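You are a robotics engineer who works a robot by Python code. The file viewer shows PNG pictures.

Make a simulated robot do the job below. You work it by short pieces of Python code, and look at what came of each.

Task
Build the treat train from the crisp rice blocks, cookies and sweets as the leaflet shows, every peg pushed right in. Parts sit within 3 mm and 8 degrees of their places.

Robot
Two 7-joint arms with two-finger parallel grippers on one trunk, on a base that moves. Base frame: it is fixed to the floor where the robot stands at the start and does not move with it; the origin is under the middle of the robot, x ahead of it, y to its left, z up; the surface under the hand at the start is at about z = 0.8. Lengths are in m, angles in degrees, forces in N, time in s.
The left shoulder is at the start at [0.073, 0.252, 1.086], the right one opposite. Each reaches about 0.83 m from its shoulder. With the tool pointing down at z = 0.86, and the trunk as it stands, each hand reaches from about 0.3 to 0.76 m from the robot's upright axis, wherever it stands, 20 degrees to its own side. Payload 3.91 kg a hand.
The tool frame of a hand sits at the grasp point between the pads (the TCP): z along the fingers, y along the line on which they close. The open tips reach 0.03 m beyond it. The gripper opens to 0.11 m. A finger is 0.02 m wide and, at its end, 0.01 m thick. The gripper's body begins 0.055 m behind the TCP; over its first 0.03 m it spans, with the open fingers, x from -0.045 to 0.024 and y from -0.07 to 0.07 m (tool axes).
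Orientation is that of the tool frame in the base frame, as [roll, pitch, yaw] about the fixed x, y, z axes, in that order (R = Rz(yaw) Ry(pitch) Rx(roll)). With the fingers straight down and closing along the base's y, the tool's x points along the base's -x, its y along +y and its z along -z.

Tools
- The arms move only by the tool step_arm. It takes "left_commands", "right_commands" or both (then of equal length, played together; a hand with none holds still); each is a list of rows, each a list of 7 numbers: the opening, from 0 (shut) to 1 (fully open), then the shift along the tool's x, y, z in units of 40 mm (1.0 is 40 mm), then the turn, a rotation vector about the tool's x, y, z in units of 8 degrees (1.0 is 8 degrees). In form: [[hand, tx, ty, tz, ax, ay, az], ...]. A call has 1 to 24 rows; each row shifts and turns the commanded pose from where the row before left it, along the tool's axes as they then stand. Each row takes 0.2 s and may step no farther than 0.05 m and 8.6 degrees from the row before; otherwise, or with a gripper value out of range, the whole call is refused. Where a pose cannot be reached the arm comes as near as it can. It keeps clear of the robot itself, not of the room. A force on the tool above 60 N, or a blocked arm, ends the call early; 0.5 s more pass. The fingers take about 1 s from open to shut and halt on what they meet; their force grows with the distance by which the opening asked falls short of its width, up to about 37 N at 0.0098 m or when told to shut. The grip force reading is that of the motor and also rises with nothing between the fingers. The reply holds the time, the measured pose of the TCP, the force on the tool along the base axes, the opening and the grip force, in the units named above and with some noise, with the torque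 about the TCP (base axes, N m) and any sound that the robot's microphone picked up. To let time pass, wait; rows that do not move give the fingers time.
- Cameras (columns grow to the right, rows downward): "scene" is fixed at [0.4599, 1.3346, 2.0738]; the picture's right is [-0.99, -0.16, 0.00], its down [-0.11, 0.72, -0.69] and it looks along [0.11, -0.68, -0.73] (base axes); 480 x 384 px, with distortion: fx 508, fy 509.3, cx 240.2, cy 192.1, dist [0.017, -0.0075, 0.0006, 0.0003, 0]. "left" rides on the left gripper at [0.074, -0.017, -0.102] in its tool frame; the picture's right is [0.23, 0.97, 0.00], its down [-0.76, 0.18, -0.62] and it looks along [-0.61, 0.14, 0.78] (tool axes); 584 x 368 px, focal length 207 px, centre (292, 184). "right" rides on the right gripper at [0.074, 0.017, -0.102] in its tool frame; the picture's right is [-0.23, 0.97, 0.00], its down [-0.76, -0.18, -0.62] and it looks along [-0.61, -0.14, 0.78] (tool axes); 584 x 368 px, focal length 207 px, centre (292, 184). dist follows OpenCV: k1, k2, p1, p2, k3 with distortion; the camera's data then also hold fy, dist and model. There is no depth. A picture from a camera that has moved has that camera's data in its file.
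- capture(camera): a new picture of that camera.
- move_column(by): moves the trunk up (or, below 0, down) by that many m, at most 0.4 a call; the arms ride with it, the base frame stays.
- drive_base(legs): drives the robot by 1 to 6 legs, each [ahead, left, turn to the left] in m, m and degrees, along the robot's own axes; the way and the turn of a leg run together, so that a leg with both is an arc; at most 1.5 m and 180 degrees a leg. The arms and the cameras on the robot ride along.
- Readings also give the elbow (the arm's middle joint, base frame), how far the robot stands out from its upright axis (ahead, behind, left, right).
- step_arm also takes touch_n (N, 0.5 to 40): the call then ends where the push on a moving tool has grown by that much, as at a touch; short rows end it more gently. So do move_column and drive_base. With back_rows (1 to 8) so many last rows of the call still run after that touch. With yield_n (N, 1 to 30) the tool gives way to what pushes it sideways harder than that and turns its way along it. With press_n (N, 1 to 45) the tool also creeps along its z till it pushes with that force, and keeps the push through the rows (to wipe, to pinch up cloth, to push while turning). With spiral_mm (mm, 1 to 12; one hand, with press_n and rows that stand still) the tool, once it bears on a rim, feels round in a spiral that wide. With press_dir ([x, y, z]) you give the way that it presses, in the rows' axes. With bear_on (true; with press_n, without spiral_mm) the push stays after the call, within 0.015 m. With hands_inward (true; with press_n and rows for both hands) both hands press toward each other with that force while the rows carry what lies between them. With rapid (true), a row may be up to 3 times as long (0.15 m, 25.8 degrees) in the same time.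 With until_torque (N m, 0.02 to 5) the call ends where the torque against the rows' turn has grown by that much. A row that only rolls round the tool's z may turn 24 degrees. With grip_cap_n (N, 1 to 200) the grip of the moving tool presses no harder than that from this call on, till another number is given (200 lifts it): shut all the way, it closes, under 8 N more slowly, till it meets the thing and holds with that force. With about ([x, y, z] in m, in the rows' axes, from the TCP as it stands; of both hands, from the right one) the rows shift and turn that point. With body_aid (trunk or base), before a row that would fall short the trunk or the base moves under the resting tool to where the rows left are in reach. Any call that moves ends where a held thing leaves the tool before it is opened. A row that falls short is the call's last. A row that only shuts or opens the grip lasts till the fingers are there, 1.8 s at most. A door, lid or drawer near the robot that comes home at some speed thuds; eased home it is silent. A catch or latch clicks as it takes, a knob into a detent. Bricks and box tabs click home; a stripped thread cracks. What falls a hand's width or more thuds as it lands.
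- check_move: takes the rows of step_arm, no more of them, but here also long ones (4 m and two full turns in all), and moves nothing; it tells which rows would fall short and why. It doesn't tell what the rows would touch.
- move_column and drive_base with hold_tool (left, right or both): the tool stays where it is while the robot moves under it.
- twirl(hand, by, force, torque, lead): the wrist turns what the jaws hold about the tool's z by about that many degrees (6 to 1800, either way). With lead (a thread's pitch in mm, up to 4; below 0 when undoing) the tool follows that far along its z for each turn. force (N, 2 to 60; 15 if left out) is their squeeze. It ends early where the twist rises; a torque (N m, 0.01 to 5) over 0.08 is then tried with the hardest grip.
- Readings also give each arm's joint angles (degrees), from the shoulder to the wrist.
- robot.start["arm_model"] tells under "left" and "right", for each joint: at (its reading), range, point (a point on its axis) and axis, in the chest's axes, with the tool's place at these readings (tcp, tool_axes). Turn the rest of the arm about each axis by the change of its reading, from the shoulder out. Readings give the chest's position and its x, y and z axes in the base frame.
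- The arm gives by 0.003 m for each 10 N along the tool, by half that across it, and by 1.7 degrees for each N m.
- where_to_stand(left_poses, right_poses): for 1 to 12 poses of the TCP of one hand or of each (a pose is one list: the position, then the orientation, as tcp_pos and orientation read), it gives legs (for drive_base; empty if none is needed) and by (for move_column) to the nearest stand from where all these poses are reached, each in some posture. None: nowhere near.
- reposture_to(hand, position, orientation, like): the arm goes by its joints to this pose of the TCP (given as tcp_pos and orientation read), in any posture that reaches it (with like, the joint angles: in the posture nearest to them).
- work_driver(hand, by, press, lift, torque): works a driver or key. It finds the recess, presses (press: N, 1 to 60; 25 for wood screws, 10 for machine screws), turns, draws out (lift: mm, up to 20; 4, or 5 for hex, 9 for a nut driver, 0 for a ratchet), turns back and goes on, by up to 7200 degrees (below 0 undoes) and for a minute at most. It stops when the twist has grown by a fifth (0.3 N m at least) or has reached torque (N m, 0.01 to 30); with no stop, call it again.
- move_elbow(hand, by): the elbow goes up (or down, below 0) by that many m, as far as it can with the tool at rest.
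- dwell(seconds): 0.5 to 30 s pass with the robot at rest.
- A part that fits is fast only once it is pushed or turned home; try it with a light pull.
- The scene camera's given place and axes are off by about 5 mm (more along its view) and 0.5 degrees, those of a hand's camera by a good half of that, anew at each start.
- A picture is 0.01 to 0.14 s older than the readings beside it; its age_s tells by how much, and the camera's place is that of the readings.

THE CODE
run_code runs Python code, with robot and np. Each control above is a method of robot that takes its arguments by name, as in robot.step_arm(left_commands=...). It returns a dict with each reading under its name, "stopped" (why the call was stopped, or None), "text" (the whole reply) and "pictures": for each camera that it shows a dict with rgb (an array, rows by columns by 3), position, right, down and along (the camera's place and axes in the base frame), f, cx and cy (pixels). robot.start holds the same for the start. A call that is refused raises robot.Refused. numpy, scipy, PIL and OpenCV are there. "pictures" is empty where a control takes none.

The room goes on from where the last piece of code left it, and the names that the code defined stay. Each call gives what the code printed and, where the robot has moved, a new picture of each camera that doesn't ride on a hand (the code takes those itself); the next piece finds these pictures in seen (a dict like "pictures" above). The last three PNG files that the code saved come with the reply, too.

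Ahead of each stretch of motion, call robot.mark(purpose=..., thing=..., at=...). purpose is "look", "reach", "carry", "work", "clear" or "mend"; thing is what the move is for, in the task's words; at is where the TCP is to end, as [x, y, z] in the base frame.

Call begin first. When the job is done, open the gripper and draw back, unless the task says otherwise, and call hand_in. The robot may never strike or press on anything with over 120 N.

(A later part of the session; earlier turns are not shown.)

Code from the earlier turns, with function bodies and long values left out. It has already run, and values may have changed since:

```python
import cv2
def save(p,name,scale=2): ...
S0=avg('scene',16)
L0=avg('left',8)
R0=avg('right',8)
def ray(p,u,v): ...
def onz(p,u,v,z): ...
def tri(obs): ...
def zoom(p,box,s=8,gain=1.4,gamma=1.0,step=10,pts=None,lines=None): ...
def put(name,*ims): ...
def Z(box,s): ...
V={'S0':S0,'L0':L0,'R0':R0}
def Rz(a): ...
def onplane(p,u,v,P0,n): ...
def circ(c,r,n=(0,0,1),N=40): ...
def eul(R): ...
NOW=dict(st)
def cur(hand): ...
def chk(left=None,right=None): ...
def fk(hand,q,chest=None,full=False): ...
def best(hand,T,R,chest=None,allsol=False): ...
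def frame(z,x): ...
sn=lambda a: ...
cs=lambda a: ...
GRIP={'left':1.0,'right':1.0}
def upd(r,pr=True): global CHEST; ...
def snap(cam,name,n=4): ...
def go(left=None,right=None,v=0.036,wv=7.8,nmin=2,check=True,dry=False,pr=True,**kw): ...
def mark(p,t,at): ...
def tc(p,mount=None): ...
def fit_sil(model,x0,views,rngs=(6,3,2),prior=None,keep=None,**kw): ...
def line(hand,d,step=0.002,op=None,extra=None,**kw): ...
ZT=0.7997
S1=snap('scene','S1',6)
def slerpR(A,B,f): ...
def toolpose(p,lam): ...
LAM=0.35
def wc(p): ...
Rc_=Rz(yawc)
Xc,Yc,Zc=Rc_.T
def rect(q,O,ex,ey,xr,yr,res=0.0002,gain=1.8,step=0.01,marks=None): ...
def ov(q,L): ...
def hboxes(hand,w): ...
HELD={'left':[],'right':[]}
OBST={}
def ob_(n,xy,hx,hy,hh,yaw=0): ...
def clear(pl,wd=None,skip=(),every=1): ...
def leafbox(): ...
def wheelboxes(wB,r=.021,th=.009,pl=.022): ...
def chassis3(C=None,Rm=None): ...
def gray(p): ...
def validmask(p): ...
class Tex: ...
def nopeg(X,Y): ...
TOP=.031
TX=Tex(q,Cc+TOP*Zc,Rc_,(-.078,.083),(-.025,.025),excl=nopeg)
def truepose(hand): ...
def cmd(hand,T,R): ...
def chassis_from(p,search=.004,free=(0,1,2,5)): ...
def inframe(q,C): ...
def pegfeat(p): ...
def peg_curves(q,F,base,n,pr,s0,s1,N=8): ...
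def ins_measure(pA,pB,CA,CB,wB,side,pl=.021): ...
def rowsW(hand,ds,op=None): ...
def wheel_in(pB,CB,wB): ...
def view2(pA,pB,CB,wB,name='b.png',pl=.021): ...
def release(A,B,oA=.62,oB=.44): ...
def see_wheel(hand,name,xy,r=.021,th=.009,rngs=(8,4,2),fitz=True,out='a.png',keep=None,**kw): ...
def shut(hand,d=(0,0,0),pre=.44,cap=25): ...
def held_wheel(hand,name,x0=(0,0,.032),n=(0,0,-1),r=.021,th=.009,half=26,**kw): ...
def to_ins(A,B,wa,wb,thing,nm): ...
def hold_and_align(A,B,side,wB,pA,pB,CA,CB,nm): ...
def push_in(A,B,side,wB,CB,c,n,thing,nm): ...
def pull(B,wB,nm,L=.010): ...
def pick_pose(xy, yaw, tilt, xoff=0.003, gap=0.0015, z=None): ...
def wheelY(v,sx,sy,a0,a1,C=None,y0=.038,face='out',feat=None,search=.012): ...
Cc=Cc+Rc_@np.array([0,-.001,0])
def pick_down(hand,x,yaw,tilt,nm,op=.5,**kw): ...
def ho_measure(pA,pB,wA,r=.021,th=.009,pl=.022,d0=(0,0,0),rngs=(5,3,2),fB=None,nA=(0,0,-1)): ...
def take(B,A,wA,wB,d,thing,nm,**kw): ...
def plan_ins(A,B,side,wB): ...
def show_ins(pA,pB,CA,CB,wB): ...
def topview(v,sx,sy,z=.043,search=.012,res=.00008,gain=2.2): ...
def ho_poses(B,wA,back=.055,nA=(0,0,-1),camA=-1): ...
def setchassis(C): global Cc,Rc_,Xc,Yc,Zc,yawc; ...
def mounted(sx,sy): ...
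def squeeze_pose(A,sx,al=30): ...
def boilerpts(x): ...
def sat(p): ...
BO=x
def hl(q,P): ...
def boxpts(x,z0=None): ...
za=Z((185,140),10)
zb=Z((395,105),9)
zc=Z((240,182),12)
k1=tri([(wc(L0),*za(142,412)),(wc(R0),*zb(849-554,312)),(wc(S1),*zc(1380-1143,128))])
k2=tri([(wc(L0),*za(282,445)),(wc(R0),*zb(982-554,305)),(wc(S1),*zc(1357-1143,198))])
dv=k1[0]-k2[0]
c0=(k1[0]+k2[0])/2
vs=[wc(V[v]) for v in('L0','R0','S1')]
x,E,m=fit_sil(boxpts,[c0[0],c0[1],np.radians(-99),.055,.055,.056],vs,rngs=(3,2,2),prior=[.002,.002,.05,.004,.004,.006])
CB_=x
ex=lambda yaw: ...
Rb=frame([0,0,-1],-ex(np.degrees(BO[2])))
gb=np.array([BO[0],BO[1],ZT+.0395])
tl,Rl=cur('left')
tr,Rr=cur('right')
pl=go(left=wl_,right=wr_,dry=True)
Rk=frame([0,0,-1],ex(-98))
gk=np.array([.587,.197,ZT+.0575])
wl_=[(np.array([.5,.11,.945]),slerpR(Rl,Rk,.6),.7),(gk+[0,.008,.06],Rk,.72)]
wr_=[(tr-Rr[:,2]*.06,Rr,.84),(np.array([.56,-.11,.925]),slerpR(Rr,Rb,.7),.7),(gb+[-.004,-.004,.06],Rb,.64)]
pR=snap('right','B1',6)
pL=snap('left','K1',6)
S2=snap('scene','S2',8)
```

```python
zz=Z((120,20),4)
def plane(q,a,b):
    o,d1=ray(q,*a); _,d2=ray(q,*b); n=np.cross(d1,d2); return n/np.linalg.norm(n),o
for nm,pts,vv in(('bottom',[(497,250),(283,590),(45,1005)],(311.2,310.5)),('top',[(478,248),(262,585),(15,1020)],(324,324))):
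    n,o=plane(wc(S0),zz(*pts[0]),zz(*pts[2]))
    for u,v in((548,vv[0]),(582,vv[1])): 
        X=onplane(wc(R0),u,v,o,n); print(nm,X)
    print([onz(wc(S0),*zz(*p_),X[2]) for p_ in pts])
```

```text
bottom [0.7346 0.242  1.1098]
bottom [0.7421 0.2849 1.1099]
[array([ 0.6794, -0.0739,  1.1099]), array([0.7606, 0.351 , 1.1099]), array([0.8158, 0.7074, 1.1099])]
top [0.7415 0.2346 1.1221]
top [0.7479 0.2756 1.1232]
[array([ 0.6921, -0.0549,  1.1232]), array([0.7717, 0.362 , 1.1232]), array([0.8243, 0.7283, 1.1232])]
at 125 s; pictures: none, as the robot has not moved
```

```python
a=np.array([.672,-.10,0]); b=np.array([.815,.72,0]); e1=(b-a)/np.linalg.norm(b-a); e2=np.array([e1[1],-e1[0],0])
OBST['shelf']=((a+b)/2+e2*.08+[0,0,1.255],np.array([np.linalg.norm(b-a)/2+.01,.08,.152]),np.stack([e1,e2,np.cross(e1,e2)],1))
_hb=hboxes
def hboxes(hand,w): return _hb(hand,w)+[(np.array([0,0,-.19]),np.array([.048,.048,.04]))]
qR=wc(pR); qL=wc(pL)
pegz=lambda x,s_,z:np.array([x[0],x[1],ZT+z])+ex(np.degrees(x[2]))*s_
BPX=[-.025,.004,.0352]
def peglines(x,S,z0,z1,r=.003):
    L=[]
    for s_ in S: L+=[circ(pegz(x,s_,z0),r),circ(pegz(x,s_,z1-.002),r),np.array([pegz(x,s_,z0),pegz(x,s_,z1)])]
    return L
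xk=np.array([.587,.197,np.radians(-98),.05,.055,.062])
put('a.png',zoom(pR,(240,30,360,200),6,gain=2.2,lines=hl(qR,boilerpts(BO))+ov(qR,peglines(BO,BPX,.043,.056))),zoom(pL,(225,50,350,185),6,gain=2.6,lines=hl(qL,boxpts(xk))+ov(qL,peglines(xk,[-.013,.013],.062,.07))))
put('b.png',rect(qR,np.array([BO[0],BO[1],ZT+.043]),ex(np.degrees(BO[2])),ex(np.degrees(BO[2])+90),(-.06,.06),(-.035,.035),.00014,gain=2.2),rect(qL,np.array([.587,.197,ZT+.062]),ex(-98),ex(-8),(-.04,.04),(-.035,.035),.00014,gain=3))
```

```text
at 125 s; pictures: a.png, b.png
```

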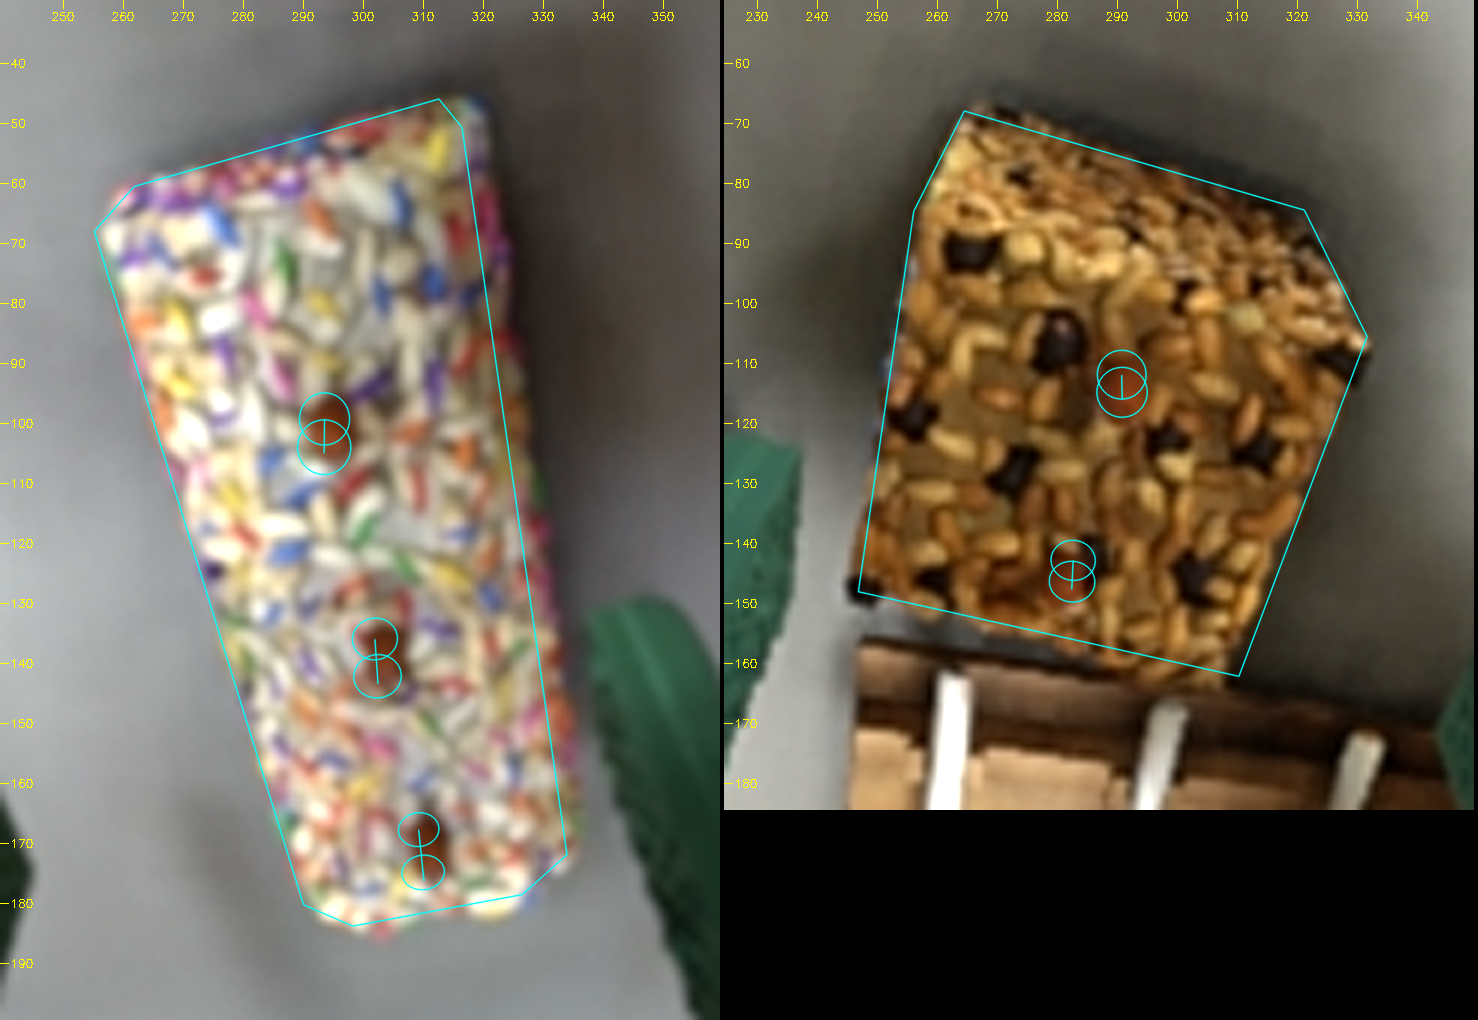

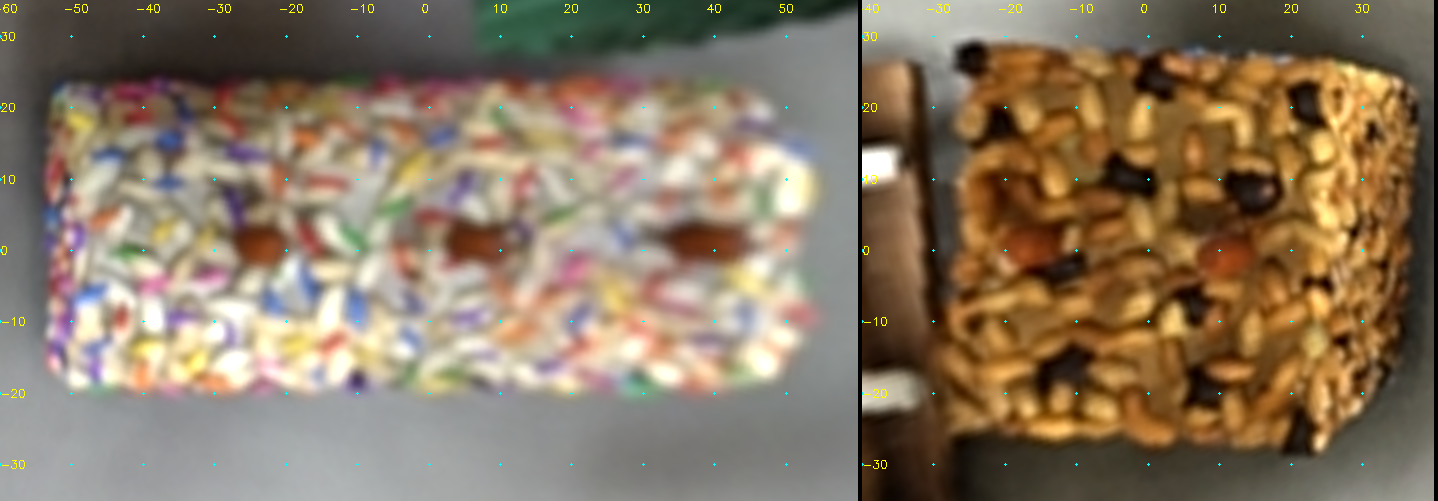

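```python
yb=np.degrees(BO[2]); BO[:2]+=(ex(yb)*.0007+ex(yb+90)*.001)[:2]; BO[3]=.1; BPX=[-.0255,.0045,.035]
xk[:3]=[.587,.1975,np.radians(-100.3)]; xk[3:]=[.052,.054,.062]
gb=np.array([BO[0],BO[1],ZT+.0395]); Rk=frame([0,0,-1],ex(-100.3)); gk=np.array([xk[0],xk[1],ZT+.0575])
ob_('boiler',BO[:2],.05,.022,.044,yb); ob_('cab',gk,.026,.027,.062,-100.3)
tr,Rr=cur('right')
wr_=[(tr+[0,0,-.014],Rr,.68),cmd('right',gb+[0,0,.02],Rb)+(.64,),cmd('right',gb,Rb)+(.56,)]
wl_=[cmd('left',gk+[0,0,.035],Rk)+(.7,),cmd('left',gk,Rk)+(.64,)]
pl=go(left=wl_,right=wr_,v=.014,dry=True); clear(pl)
```

```text
6 rows: every row is in reach
{'hands': (29, 4), 'l-marsh': (17, 4), 'l-cab': (8, 5), 'r-table': (10, 5), 'r-boiler': (7, 1), 'r-shelf': (-28, 0)}
at 125 s; pictures: scene
```

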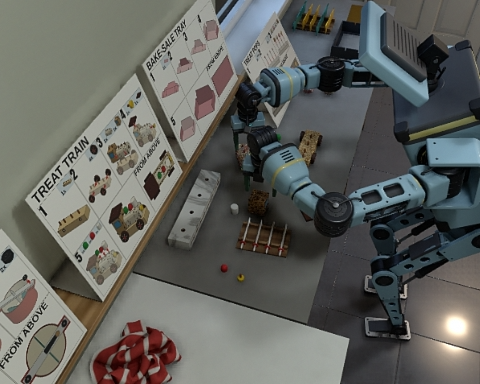

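```python
go(left=wl_,right=wr_,v=.014)
pR=snap('right','B2',6);pL=snap('left','K2',6); qR=wc(pR); qL=wc(pL)
put('a.png',zoom(pR,(215,40,385,220),4,gain=2.2,lines=hl(qR,boilerpts(BO))+ov(qR,peglines(BO,BPX,.043,.056))),zoom(pL,(200,60,400,225),4,gain=2.6,lines=hl(qL,boxpts(xk))+ov(qL,peglines(xk,[-.013,.013],.062,.07))))
print(truepose('right')[0]-gb,truepose('left')[0]-gk)
```

```text
l [0.5849, 0.1978, 0.8574] [-179.7, 0.1, -100.1] F [0.2, -0.6, 1.2] w 0.0704 0.0 q [107, 33, -76, 84, -102, 95, -51]
r [0.671, -0.0247, 0.8412] [179.9, -0.3, 111.5] F [0.8, -1.0, -0.5] w 0.0617 0.1 q [115, -12, -90, 17, -92, 85, -82]
  > left joints allow a turn about the tool's z of: [120.0, -230.0]
  > right joints allow a turn about the tool's z of: [250.0, -90.0]
  > stops so far: 1
[ 0.0017 -0.0004  0.0009] [-0.0017 -0.0002 -0.001 ]
at 126 s; pictures: scene, a.png
```

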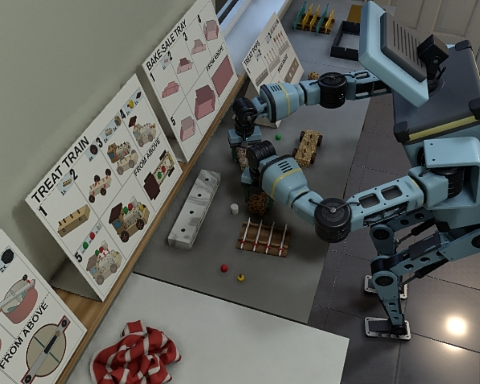

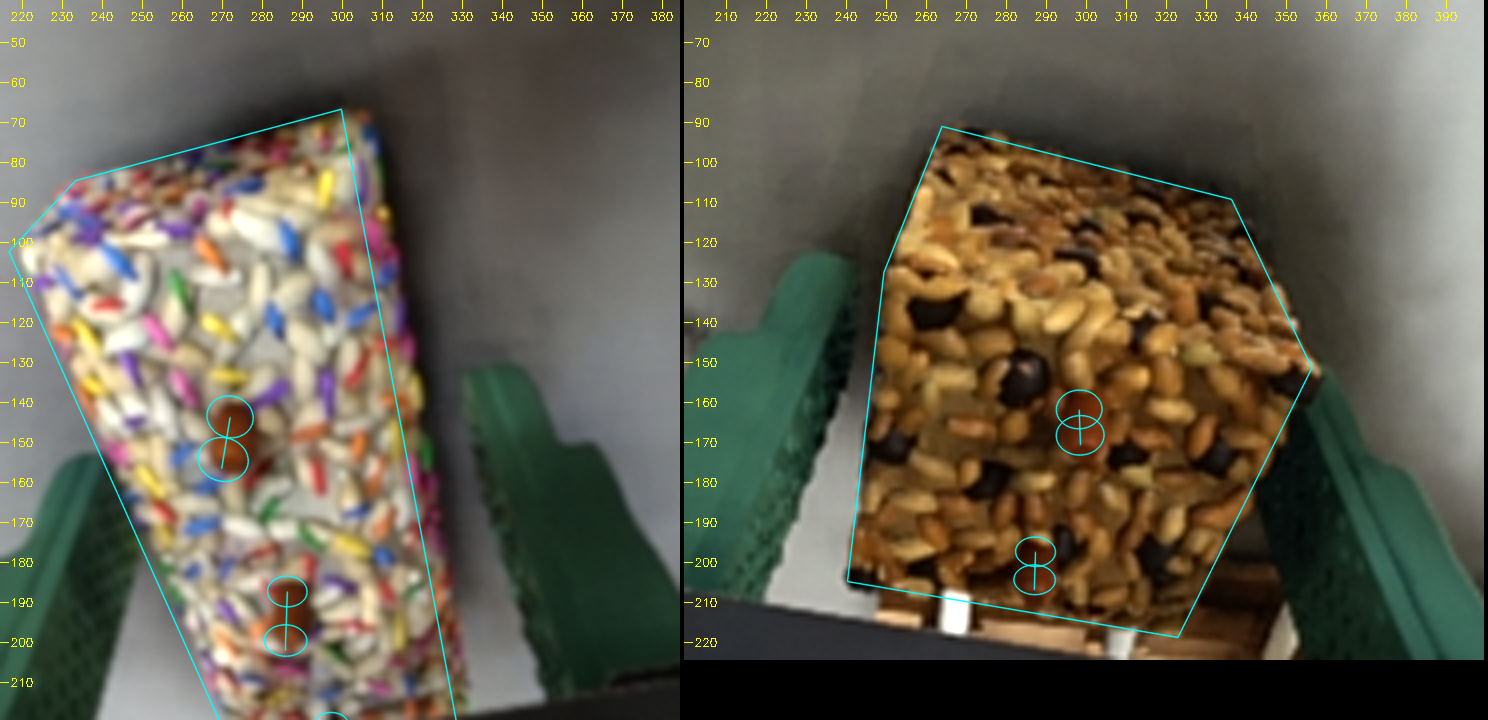

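```python
dl=cur('left')[1].T@np.array([.0015,0,0])
r=upd(robot.step_arm(left_commands=[[.56]+(dl/.04).tolist()+[0,0,0],[0]*7],right_commands=[[.47,0,0,0,0,0,0],[0]*7],grip_cap_n=30)); GRIP['left']=GRIP['right']=0
pR=snap('right','B3',6);pL=snap('left','K3',6)
tb_,Rb_=toolpose(pR,LAM); tk_,Rk_=toolpose(pL,LAM)
zb=tb_[2]-ZT; zk=tk_[2]-ZT; print(zb,zk)
put('a.png',rect(tc(pR),np.array([0,0,zb-.043]),np.array([-1.,0,0]),np.array([0,1.,0]),(-.06,.03),(-.035,.035),.00014,gain=2.2),rect(tc(pL),np.array([0,0,zk-.062]),np.array([1.,0,0]),np.array([0,-1.,0]),(-.04,.04),(-.035,.035),.00014,gain=3))
BX=.0219
Rp=frame([0,0,-1],-Xc); gp=Cc+BX*Xc+(TOP+zb)*Zc
tr,Rr=cur('right')
HELD['right']=[(np.array([0,0,zb-.022]),np.array([.05,.022,.022]))]; del OBST['boiler']
wr_=[(tr+[-.012,-.004,.012],Rr),(tr+[-.075,-.04,.03],slerpR(Rr,Rp,.3)),(gp+[.07,.02,.04],slerpR(Rr,Rp,.8)),cmd('right',gp+[0,0,.03],Rp)]
pl=go(right=wr_,v=.03,dry=True); clear(pl)
```

```text
l [0.5879, 0.1961, 0.8573] [-179.8, 0.1, -100.1] F [-0.2, 0.0, 0.4] w 0.0538 27.7 q [107, 32, -76, 83, -102, 95, -52]
r [0.671, -0.0248, 0.8409] [-180.0, -0.2, 111.5] F [-0.2, 1.1, 0.9] w 0.0456 29.4 q [115, -12, -90, 17, -92, 85, -82]
  > left joints allow a turn about the tool's z of: [120.0, -230.0]
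  > right joints allow a turn about the tool's z of: [250.0, -90.0]
  > stops so far: 1
0.04011458055044237 0.056683554441165906
11 rows: every row is in reach
{'hands': (26, 0), 'r-table': (8, 0), 'r-cpegs': (11, 10), 'r-m11': (12, 9), 'r-m-11': (15, 8), 'r-m1-1': (12, 10), 'r-m-1-1': (20, 10), 'r-shelf': (6, 1)}
at 128 s; pictures: scene, a.png
```

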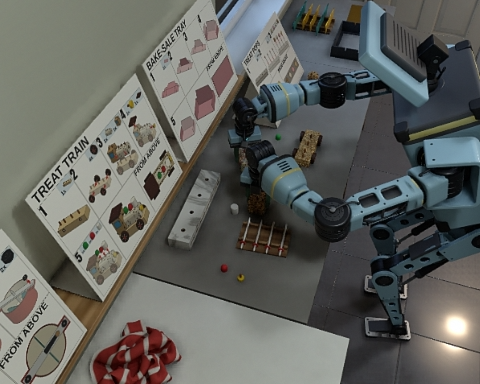

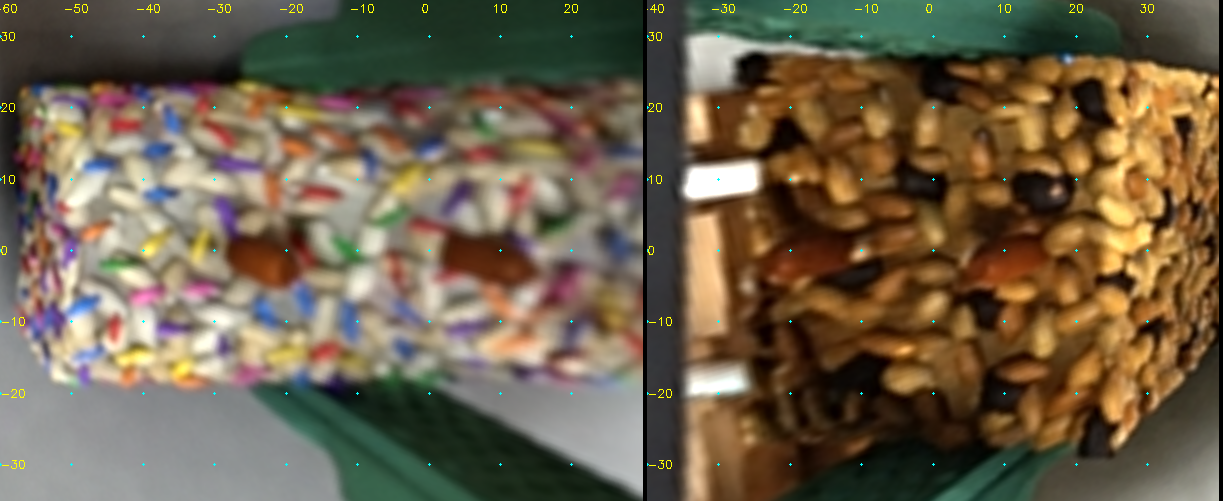

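```python
mark('carry','boiler block',gp)
go(right=wr_,v=.03)
pR=snap('right','B4',6); CR=chassis_from(pR,search=.006)
tb_,Rb_=toolpose(pR,LAM); print('boiler bottom centre in chassis',CR[1].T@(tb_+Rb_@np.array([0,0,zb])-CR[0]),eul(CR[1].T@Rb_))
put('a.png',zoom(pR,(180,0,400,230),4,gain=1.8,lines=ov(wc(pR),chassis3(*CR))),rect(tc(pR),np.array([0,0,zb-.043]),np.array([-1.,0,0]),np.array([0,1.,0]),(-.06,.03),(-.035,.035),.00014,gain=2.2))
```

```text
l [0.5877, 0.1961, 0.8573] [-179.8, 0.1, -100.0] F [0.1, -0.6, 0.2] w 0.0538 27.6 q [107, 32, -76, 83, -102, 95, -52]
r [0.4402, -0.1412, 0.9014] [179.8, -0.1, 79.3] F [0.5, 0.1, -1.3] w 0.0454 28.7 q [119, 39, -89, 118, -90, 91, 0]
  > right joints allow a turn about the tool's z of: [170.0, -170.0]
  > stops so far: 1
 chassis from right [1.4 0.2 1.7] -0.31 0.29 18057
boiler bottom centre in chassis [ 0.0222 -0.0033  0.0585] [ 179.8027   -0.0825 -179.5956]
at 130 s; pictures: scene, a.png
```

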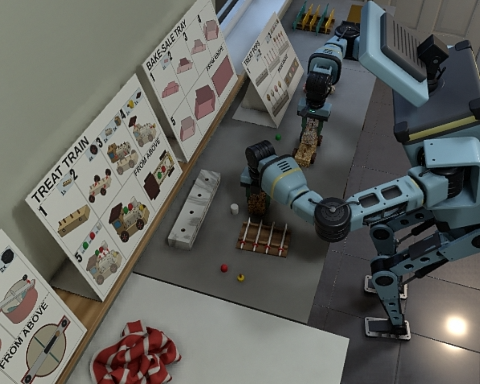

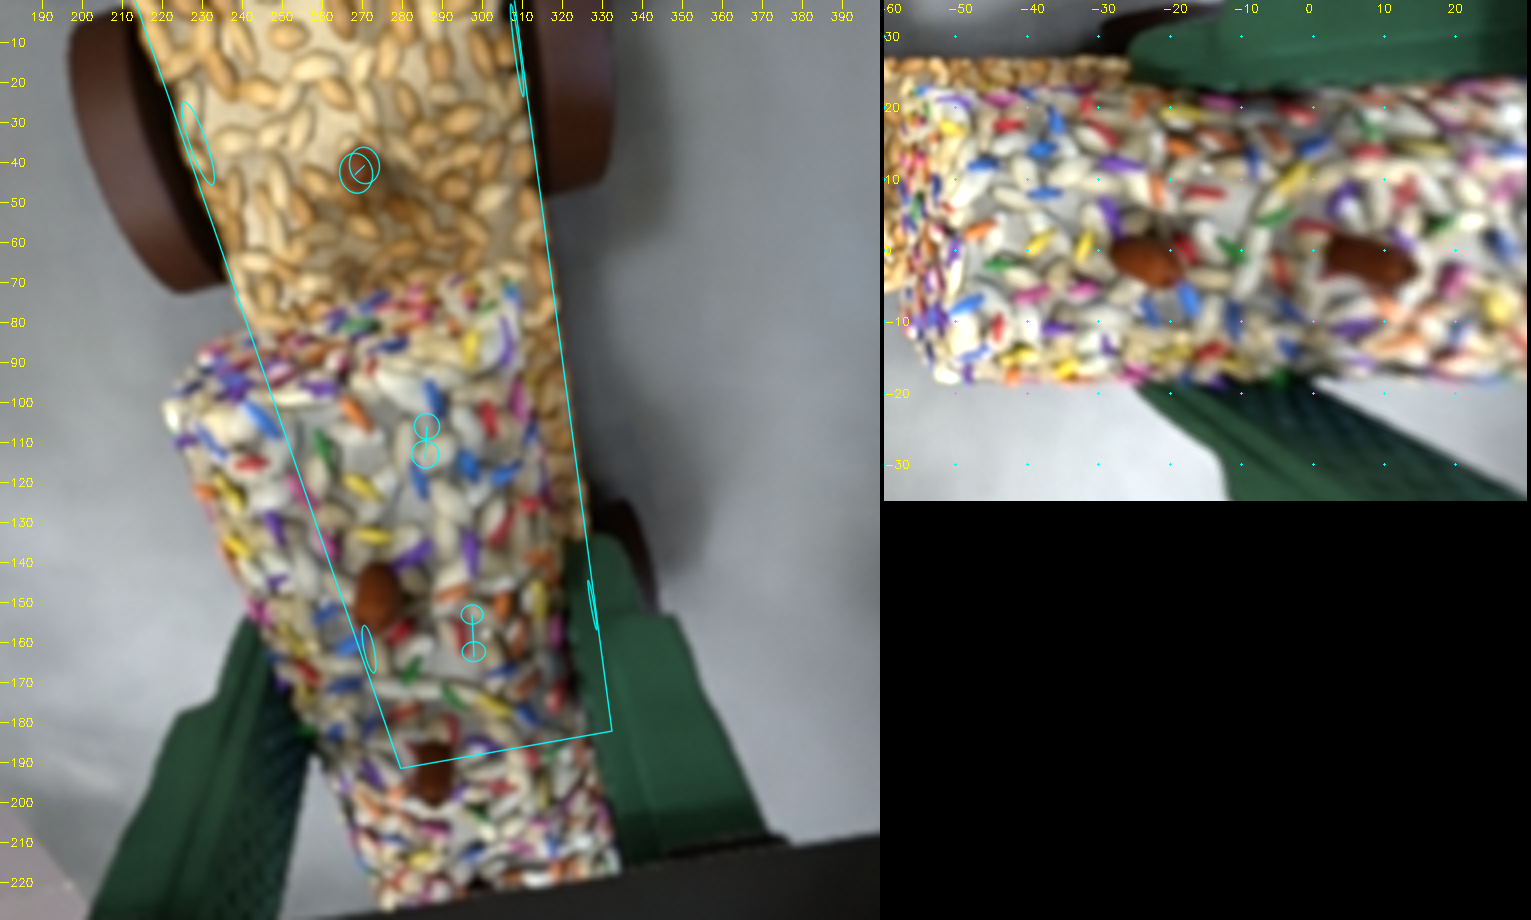

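```python
EX0=TX.ex.copy(); TXX=TX.P[:,0].reshape(TX.shape); TXY=TX.P[:,1].reshape(TX.shape)
def chassis_part(p,fn,**kw):
    TX.ex=EX0*fn(TXX,TXY)
    try: return chassis_from(p,**kw)
    finally: TX.ex=EX0
CR=chassis_part(pR,lambda X,Y:X<-.024,search=.005)
c=CR[1].T@(tb_+Rb_@np.array([0,-.0002,zb])-CR[0]); print(c,eul(CR[1].T@Rb_))
dC=np.array([BX-c[0],-c[1],.0525-c[2]]); t,Rm=cur('right')
Rt=frame([0,0,-1],-CR[1][:,0])
go(right=[(t+CR[1]@dC,Rt@Rb_.T@Rm)],v=.004)
pR=snap('right','B5',6); CR=chassis_part(pR,lambda X,Y:X<-.026,search=.004); tb_,Rb_=toolpose(pR,LAM)
c=CR[1].T@(tb_+Rb_@np.array([0,-.0002,zb])-CR[0]); print(c,eul(CR[1].T@Rb_))
```

```text
chassis from right [ 1.5  0.3 -0.6] 0.11 0.75 7605
[ 0.022  -0.0037  0.0607] [179.8027  -0.0825 179.9858]
l [0.5878, 0.1961, 0.8573] [-179.8, 0.1, -100.1] F [-0.3, 0.2, -0.7] w 0.0538 27.8 q [107, 32, -76, 83, -102, 95, -52]
r [0.446, -0.1416, 0.8928] [179.9, 0.0, 79.3] F [0.1, 0.5, -0.2] w 0.0454 29.6 q [118, 38, -89, 116, -92, 90, -2]
  > right joints allow a turn about the tool's z of: [170.0, -170.0]
  > stops so far: 1
 chassis from right [1.7 0.1 0.1] 0.17 0.74 7456
[0.0212 0.0029 0.0514] [179.8929  -0.0129 179.948 ]
at 131 s; pictures: scene
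```

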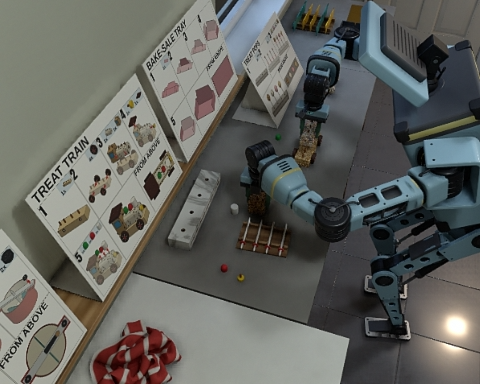

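```python
line('right',CR[1]@np.array([.0005,-.002,-.0015]),step=.003)
pR=snap('right','B6',4); CR=chassis_part(pR,lambda X,Y:X<-.026,search=.004); tb_,Rb_=toolpose(pR,LAM)
c=CR[1].T@(tb_+Rb_@np.array([0,-.0002,zb])-CR[0]); print(c)
assert abs(c[1])<.0021 and abs(c[0]-BX)<.002
mark('work','boiler block',cur('right')[0]-[0,0,c[2]-TOP])
line('right',CR[1]@np.array([(BX-c[0])*.5,-c[1]*.5,-(c[2]-TOP)-.004]),step=.002,touch_n=7)
pR=snap('right','B7',4); CR=chassis_part(pR,lambda X,Y:X<-.031,search=.004); tb_,Rb_=toolpose(pR,LAM)
c=CR[1].T@(tb_+Rb_@np.array([0,-.0002,zb])-CR[0]); print(c,eul(CR[1].T@Rb_),tb_[2]-zb-ZT)
put('a.png',zoom(pR,(180,0,400,230),4,gain=1.8,lines=ov(wc(pR),chassis3(*CR))))
```

```text
l [0.5878, 0.1961, 0.8573] [-179.8, 0.1, -100.1] F [-0.3, 0.3, 1.1] w 0.0538 28.0 q [107, 32, -76, 83, -102, 95, -52]
r [0.4442, -0.1415, 0.8907] [179.8, 0.0, 79.3] F [-0.2, -0.1, -1.4] w 0.0454 29.1 q [118, 39, -89, 117, -92, 90, -1]
  > right joints allow a turn about the tool's z of: [170.0, -170.0]
  > stops so far: 1
 chassis from right [ 1.4 -0.4 -0.7] -0.01 0.73 7272
[0.0219 0.0013 0.0509]
STOPPED stopped in row 11 (right hand): the force on the tool changed by as much as was asked; the commanded pose now lies on the row's line, as far along as the tool got
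l [0.5877, 0.1961, 0.8573] [-179.8, 0.1, -100.1] F [0.3, 0.0, 0.0] w 0.0538 27.8 q [107, 32, -76, 83, -102, 95, -52]
r [0.4426, -0.1396, 0.8742] [179.8, -0.2, 79.3] F [-0.2, 0.2, 0.0] w 0.0454 28.9 q [117, 38, -90, 117, -94, 89, -1]
  > right joints allow a turn about the tool's z of: [170.0, -170.0]
  > stops so far: 1
  > stopped in row 11 (right hand): the force on the tool changed by as much as was asked; the commanded pose now lies on the row's line, as far along as the tool got
 chassis from right [ 0.3 -0.6 -0.7] 0.29 0.77 6075
[ 0.0219 -0.0005  0.0343] [179.8318  -0.187  179.8202] 0.03358306215667617
at 134 s; pictures: scene, a.png
```

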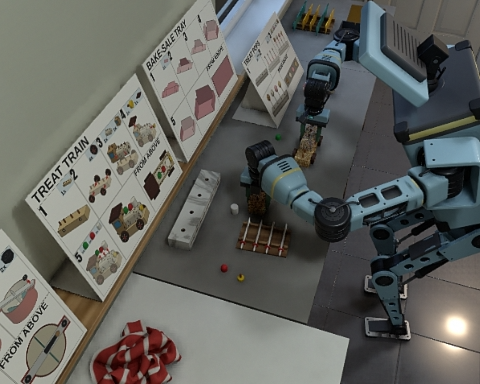

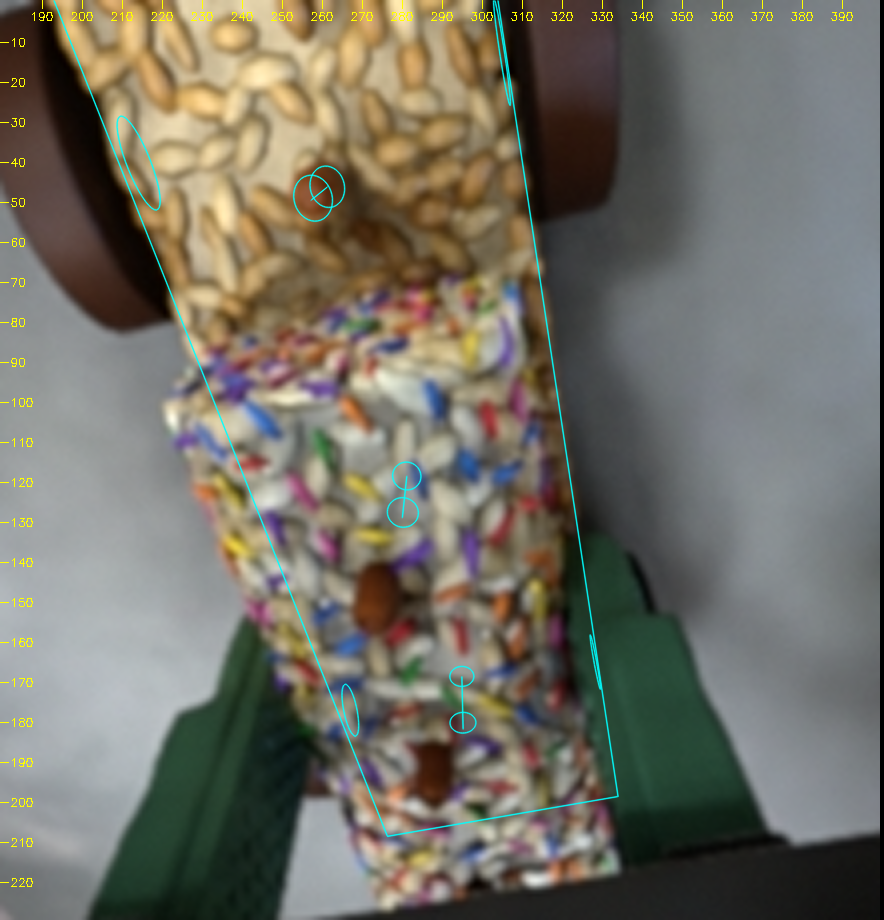

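```python
t0=cur('right')[0]
r=upd(robot.step_arm(right_commands=[[0]*7]*8,press_n=20)); print(cur('right')[0]-t0)
pR=snap('right','B8',4); CR=chassis_part(pR,lambda X,Y:X<-.031,search=.004); tb_,Rb_=toolpose(pR,LAM)
c=CR[1].T@(tb_+Rb_@np.array([0,-.0002,zb])-CR[0]); print(c,eul(CR[1].T@Rb_),tb_[2]-zb-ZT)
put('a.png',zoom(V['B7'],(205,30,335,170),5,gain=1.8),zoom(pR,(205,30,335,170),5,gain=1.8))
```

```text
l [0.5889, 0.1972, 0.8579] [-179.7, 0.1, -100.0] F [-0.3, -0.8, 0.2] w 0.0538 28.0 q [107, 32, -76, 83, -102, 95, -52]
r [0.4426, -0.1396, 0.8741] [179.8, -0.2, 79.3] F [-1.1, -0.3, 17.3] w 0.0454 29.3 q [116, 38, -90, 117, -94, 89, -1]
  > right joints allow a turn about the tool's z of: [170.0, -170.0]
  > stops so far: 1
[ 0.      0.     -0.0001]
 chassis from right [ 0.3 -0.6 -0.7] 0.29 0.77 6085
[ 0.0219 -0.0004  0.0343] [179.8368  -0.1856 179.8317] 0.0335213918255175
at 136 s; pictures: scene, a.png
```

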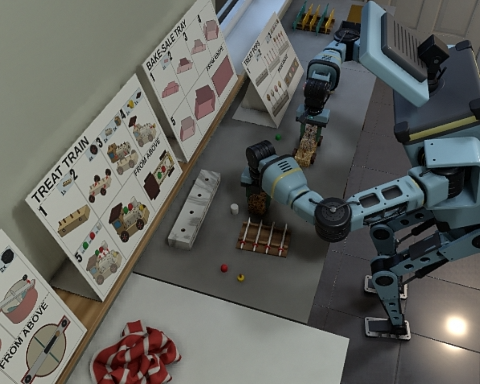

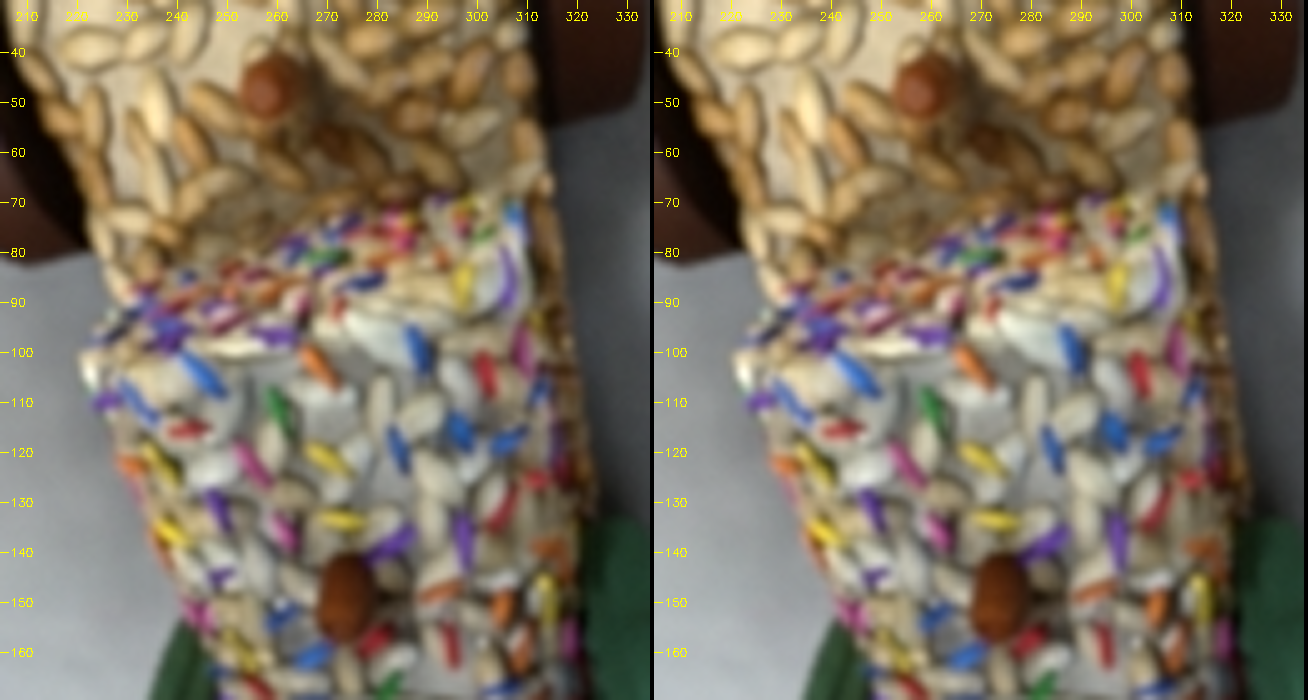

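```python
DECK=.033
r=upd(robot.step_arm(right_commands=[[0,0,0,-.0025/.04,0,0,0]]*2+[[.6,0,0,0,0,0,0]])); GRIP['right']=.6; HELD['right']=[]
pR=snap('right','B9',4); CR=chassis_part(pR,lambda X,Y:X<-.031,search=.004); setchassis(CR)
OBST['boiler']=(Cc+BX*Xc+(DECK+.022)*Zc,np.array([.05,.023,.022]),Rc_); OBST['bpegs']=(Cc+(BX+.005)*Xc+(DECK+.05)*Zc,np.array([.034,.003,.007]),Rc_)
KX=-.05685
Rp=frame([0,0,-1],Xc); gp=Cc+(KX+.0005)*Xc+(DECK+zk)*Zc
HELD['left']=[(np.array([0,0,zk-.031]),np.array([.026,.027,.031]))]; del OBST['cab']
tl,Rl=cur('left'); tr,Rr=cur('right')
Rlook=frame(-Xc*sn(55)-Zc*cs(55),-Xc); tlook=Cc+.185*Xc+.09*Zc
wl_=[(tl+[-.005,-.005,.05],Rl),(gp+[.03,.07,.035],Rp),cmd('left',gp-.004*Xc+[0,0,.03],Rp)]
wr_=[(tr+[0,0,.06],Rr,.62),(Cc+.12*Xc+.14*Zc,slerpR(Rr,Rlook,.6),.7),(tlook,Rlook,.7)]
pl=go(left=wl_,right=wr_,v=.032,dry=True); clear(pl)
```

```text
l [0.5888, 0.1955, 0.8576] [-179.7, 0.1, -100.0] F [-0.9, 0.1, 0.2] w 0.0538 27.8 q [107, 32, -76, 83, -102, 95, -52]
r [0.4424, -0.1403, 0.8716] [-179.9, 0.2, 79.1] F [-1.0, -0.5, 0.4] w 0.0663 0.1 q [116, 38, -90, 117, -94, 89, -1]
  > right joints allow a turn about the tool's z of: [170.0, -170.0]
  > stops so far: 1
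 chassis from right [-0.5 -0.7 -0.6] -0.0 0.78 5864
12 rows: every row is in reach
{'hands': (134, 3), 'l-table': (13, 0), 'l-cpegs': (13, 11), 'l-m-11': (12, 11), 'l-m-1-1': (12, 11), 'l-boiler': (6, 11), 'r-chassis': (22, 0), 'r-m11': (11, 0), 'r-m1-1': (11, 0), 'r-boiler': (10, 0)}
at 137 s; pictures: scene
```

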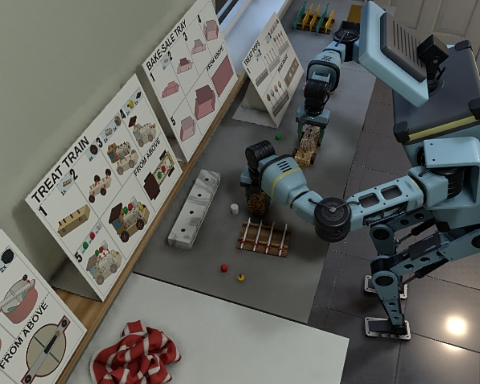

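```python
import inspect
print(np.round(gp,4)); print([np.round(w[0],4) for w in wl_]); print([np.round(w[0],4) for w in wr_])
print(np.round(cur('left')[0],4), np.round(cur('right')[0],4), GRIP)
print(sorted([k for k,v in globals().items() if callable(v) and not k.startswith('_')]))
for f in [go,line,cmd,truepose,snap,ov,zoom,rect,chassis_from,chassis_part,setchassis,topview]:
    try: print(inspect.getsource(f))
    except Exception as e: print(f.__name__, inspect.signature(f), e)
```

```text
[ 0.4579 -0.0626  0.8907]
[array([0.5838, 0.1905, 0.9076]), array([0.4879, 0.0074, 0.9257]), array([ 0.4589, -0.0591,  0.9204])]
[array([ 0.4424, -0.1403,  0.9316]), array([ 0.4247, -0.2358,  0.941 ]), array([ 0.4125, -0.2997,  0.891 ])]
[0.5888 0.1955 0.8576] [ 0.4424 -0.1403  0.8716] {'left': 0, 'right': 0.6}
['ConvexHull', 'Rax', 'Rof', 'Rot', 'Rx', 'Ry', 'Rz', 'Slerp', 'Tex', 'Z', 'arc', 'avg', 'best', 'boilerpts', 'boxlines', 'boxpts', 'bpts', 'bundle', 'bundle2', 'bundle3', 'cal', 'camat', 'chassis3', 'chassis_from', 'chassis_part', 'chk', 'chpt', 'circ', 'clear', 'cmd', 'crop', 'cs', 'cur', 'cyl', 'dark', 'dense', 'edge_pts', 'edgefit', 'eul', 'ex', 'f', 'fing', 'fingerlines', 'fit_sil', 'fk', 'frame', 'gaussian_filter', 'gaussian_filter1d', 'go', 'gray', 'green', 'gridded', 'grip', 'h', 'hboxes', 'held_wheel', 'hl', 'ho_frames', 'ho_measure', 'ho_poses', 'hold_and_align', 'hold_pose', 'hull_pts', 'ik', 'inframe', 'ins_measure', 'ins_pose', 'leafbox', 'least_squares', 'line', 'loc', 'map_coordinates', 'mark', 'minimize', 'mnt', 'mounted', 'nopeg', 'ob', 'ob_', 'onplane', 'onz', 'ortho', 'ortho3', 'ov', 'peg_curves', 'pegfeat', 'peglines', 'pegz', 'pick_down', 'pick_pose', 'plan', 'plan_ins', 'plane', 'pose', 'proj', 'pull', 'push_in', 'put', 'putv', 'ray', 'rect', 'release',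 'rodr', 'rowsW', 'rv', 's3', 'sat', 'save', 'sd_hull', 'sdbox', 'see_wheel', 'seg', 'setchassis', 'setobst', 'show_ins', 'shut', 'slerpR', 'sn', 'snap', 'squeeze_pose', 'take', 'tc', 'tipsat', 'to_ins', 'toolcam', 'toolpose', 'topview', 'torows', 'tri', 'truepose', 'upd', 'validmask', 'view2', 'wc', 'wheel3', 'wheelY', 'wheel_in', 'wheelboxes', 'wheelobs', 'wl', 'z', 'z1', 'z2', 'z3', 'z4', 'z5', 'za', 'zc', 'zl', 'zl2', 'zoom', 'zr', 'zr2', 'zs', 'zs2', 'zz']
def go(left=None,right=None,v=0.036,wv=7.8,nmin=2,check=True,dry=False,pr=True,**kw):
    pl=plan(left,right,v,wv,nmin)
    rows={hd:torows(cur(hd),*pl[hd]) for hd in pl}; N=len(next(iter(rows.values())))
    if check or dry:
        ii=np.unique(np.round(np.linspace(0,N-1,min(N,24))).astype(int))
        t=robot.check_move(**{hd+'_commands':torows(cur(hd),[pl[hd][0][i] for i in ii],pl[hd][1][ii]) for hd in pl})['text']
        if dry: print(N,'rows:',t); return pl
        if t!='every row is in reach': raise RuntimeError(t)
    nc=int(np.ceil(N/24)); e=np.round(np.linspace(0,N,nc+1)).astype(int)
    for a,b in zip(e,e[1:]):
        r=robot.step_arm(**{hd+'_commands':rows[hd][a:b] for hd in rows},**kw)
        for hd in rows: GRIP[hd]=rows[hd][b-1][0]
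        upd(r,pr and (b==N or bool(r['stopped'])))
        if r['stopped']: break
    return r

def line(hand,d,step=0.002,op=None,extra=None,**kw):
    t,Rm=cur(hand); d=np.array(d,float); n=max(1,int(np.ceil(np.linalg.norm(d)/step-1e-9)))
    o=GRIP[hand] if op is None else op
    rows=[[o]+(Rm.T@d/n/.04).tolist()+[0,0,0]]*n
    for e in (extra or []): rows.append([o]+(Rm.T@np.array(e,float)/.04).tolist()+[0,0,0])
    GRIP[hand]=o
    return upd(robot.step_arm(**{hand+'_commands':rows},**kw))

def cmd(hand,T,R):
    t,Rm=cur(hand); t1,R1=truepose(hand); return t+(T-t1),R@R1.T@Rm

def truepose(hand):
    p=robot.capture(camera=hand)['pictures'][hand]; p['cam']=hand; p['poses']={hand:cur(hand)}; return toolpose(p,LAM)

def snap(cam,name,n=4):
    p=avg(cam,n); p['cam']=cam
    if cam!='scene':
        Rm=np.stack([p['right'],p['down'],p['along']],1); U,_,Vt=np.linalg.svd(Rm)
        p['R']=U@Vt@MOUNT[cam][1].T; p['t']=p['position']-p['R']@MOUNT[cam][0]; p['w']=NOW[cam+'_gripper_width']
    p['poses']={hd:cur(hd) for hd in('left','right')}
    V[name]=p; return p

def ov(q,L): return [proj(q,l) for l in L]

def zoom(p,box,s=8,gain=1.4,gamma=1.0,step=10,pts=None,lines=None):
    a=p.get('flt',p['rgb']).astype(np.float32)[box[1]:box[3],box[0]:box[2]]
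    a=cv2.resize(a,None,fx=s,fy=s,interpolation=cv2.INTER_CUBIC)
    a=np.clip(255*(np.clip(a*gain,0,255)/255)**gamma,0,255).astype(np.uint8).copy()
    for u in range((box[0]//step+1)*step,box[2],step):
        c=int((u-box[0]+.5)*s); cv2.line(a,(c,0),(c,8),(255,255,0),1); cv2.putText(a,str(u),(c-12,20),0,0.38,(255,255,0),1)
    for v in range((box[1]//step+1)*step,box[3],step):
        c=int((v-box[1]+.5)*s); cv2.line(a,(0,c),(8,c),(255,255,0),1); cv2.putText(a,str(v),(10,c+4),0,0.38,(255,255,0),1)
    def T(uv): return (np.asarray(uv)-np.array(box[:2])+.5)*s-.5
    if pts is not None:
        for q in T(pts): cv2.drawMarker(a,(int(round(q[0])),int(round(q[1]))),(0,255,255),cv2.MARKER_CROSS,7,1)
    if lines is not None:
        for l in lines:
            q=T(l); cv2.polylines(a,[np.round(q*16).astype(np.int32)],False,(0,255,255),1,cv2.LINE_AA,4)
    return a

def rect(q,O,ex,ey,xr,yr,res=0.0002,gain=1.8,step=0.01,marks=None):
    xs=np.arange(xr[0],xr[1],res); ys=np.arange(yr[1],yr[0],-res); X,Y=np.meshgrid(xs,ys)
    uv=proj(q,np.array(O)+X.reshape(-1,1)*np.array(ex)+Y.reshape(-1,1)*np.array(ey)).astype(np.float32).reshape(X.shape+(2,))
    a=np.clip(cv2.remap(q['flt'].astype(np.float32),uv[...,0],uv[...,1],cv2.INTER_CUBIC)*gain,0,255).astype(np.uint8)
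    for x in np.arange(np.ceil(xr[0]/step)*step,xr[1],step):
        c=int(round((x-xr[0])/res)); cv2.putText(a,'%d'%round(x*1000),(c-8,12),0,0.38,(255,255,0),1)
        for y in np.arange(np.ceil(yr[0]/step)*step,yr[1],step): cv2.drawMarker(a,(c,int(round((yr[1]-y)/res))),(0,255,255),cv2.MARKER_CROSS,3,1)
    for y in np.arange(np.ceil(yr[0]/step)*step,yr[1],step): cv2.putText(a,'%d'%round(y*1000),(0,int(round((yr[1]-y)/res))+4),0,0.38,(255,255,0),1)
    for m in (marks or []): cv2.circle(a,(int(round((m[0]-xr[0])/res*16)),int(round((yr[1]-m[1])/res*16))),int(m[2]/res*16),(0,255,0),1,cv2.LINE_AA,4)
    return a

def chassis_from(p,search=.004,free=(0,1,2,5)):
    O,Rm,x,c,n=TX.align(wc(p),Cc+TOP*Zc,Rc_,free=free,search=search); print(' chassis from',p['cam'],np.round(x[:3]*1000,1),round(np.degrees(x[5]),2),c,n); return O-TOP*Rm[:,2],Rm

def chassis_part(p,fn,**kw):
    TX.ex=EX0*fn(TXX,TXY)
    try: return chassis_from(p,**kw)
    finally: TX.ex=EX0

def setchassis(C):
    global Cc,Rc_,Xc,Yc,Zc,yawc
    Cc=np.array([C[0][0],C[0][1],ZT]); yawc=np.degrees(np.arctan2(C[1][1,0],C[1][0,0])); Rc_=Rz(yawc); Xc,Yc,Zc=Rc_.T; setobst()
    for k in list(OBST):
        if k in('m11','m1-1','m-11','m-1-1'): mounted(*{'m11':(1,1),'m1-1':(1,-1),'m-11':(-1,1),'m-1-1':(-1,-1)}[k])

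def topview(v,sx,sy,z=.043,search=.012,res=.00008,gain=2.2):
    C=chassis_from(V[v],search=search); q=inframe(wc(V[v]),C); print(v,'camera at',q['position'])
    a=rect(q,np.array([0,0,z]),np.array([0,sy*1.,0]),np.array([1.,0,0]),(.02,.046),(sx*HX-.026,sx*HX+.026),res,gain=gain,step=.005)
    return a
at 137 s; pictures: none, as the robot has not moved
```

```python
mark('carry','cab block',gp)
r=go(left=wl_,right=wr_,v=.032)
pl_=snap('left','cabL0'); pr_=snap('right','cabR0'); ps_=snap('scene','cabS0')
def show(p,gain=1.4,s=2): 
    a=np.clip(p['flt']*gain,0,255).astype(np.uint8); return cv2.resize(a,None,fx=s,fy=s,interpolation=cv2.INTER_CUBIC)
import PIL.Image
PIL.Image.fromarray(show(pl_)).save('a.png'); PIL.Image.fromarray(show(pr_)).save('b.png')
```

```text
l [0.4574, -0.0598, 0.9198] [-179.9, -0.3, -101.0] F [0.4, -0.2, -1.0] w 0.0538 28.2 q [116, 3, -81, 90, -95, 98, -15]
r [0.4127, -0.2994, 0.8904] [179.7, -55.1, 79.5] F [0.0, -1.0, 0.9] w 0.0768 0.1 q [93, 88, -78, 118, -44, 48, -76]
  > left joints allow a turn about the tool's z of: [150.0, -190.0]
  > right joints allow a turn about the tool's z of: [240.0, -90.0]
  > stops so far: 1
at 140 s; pictures: scene, a.png, b.png
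```

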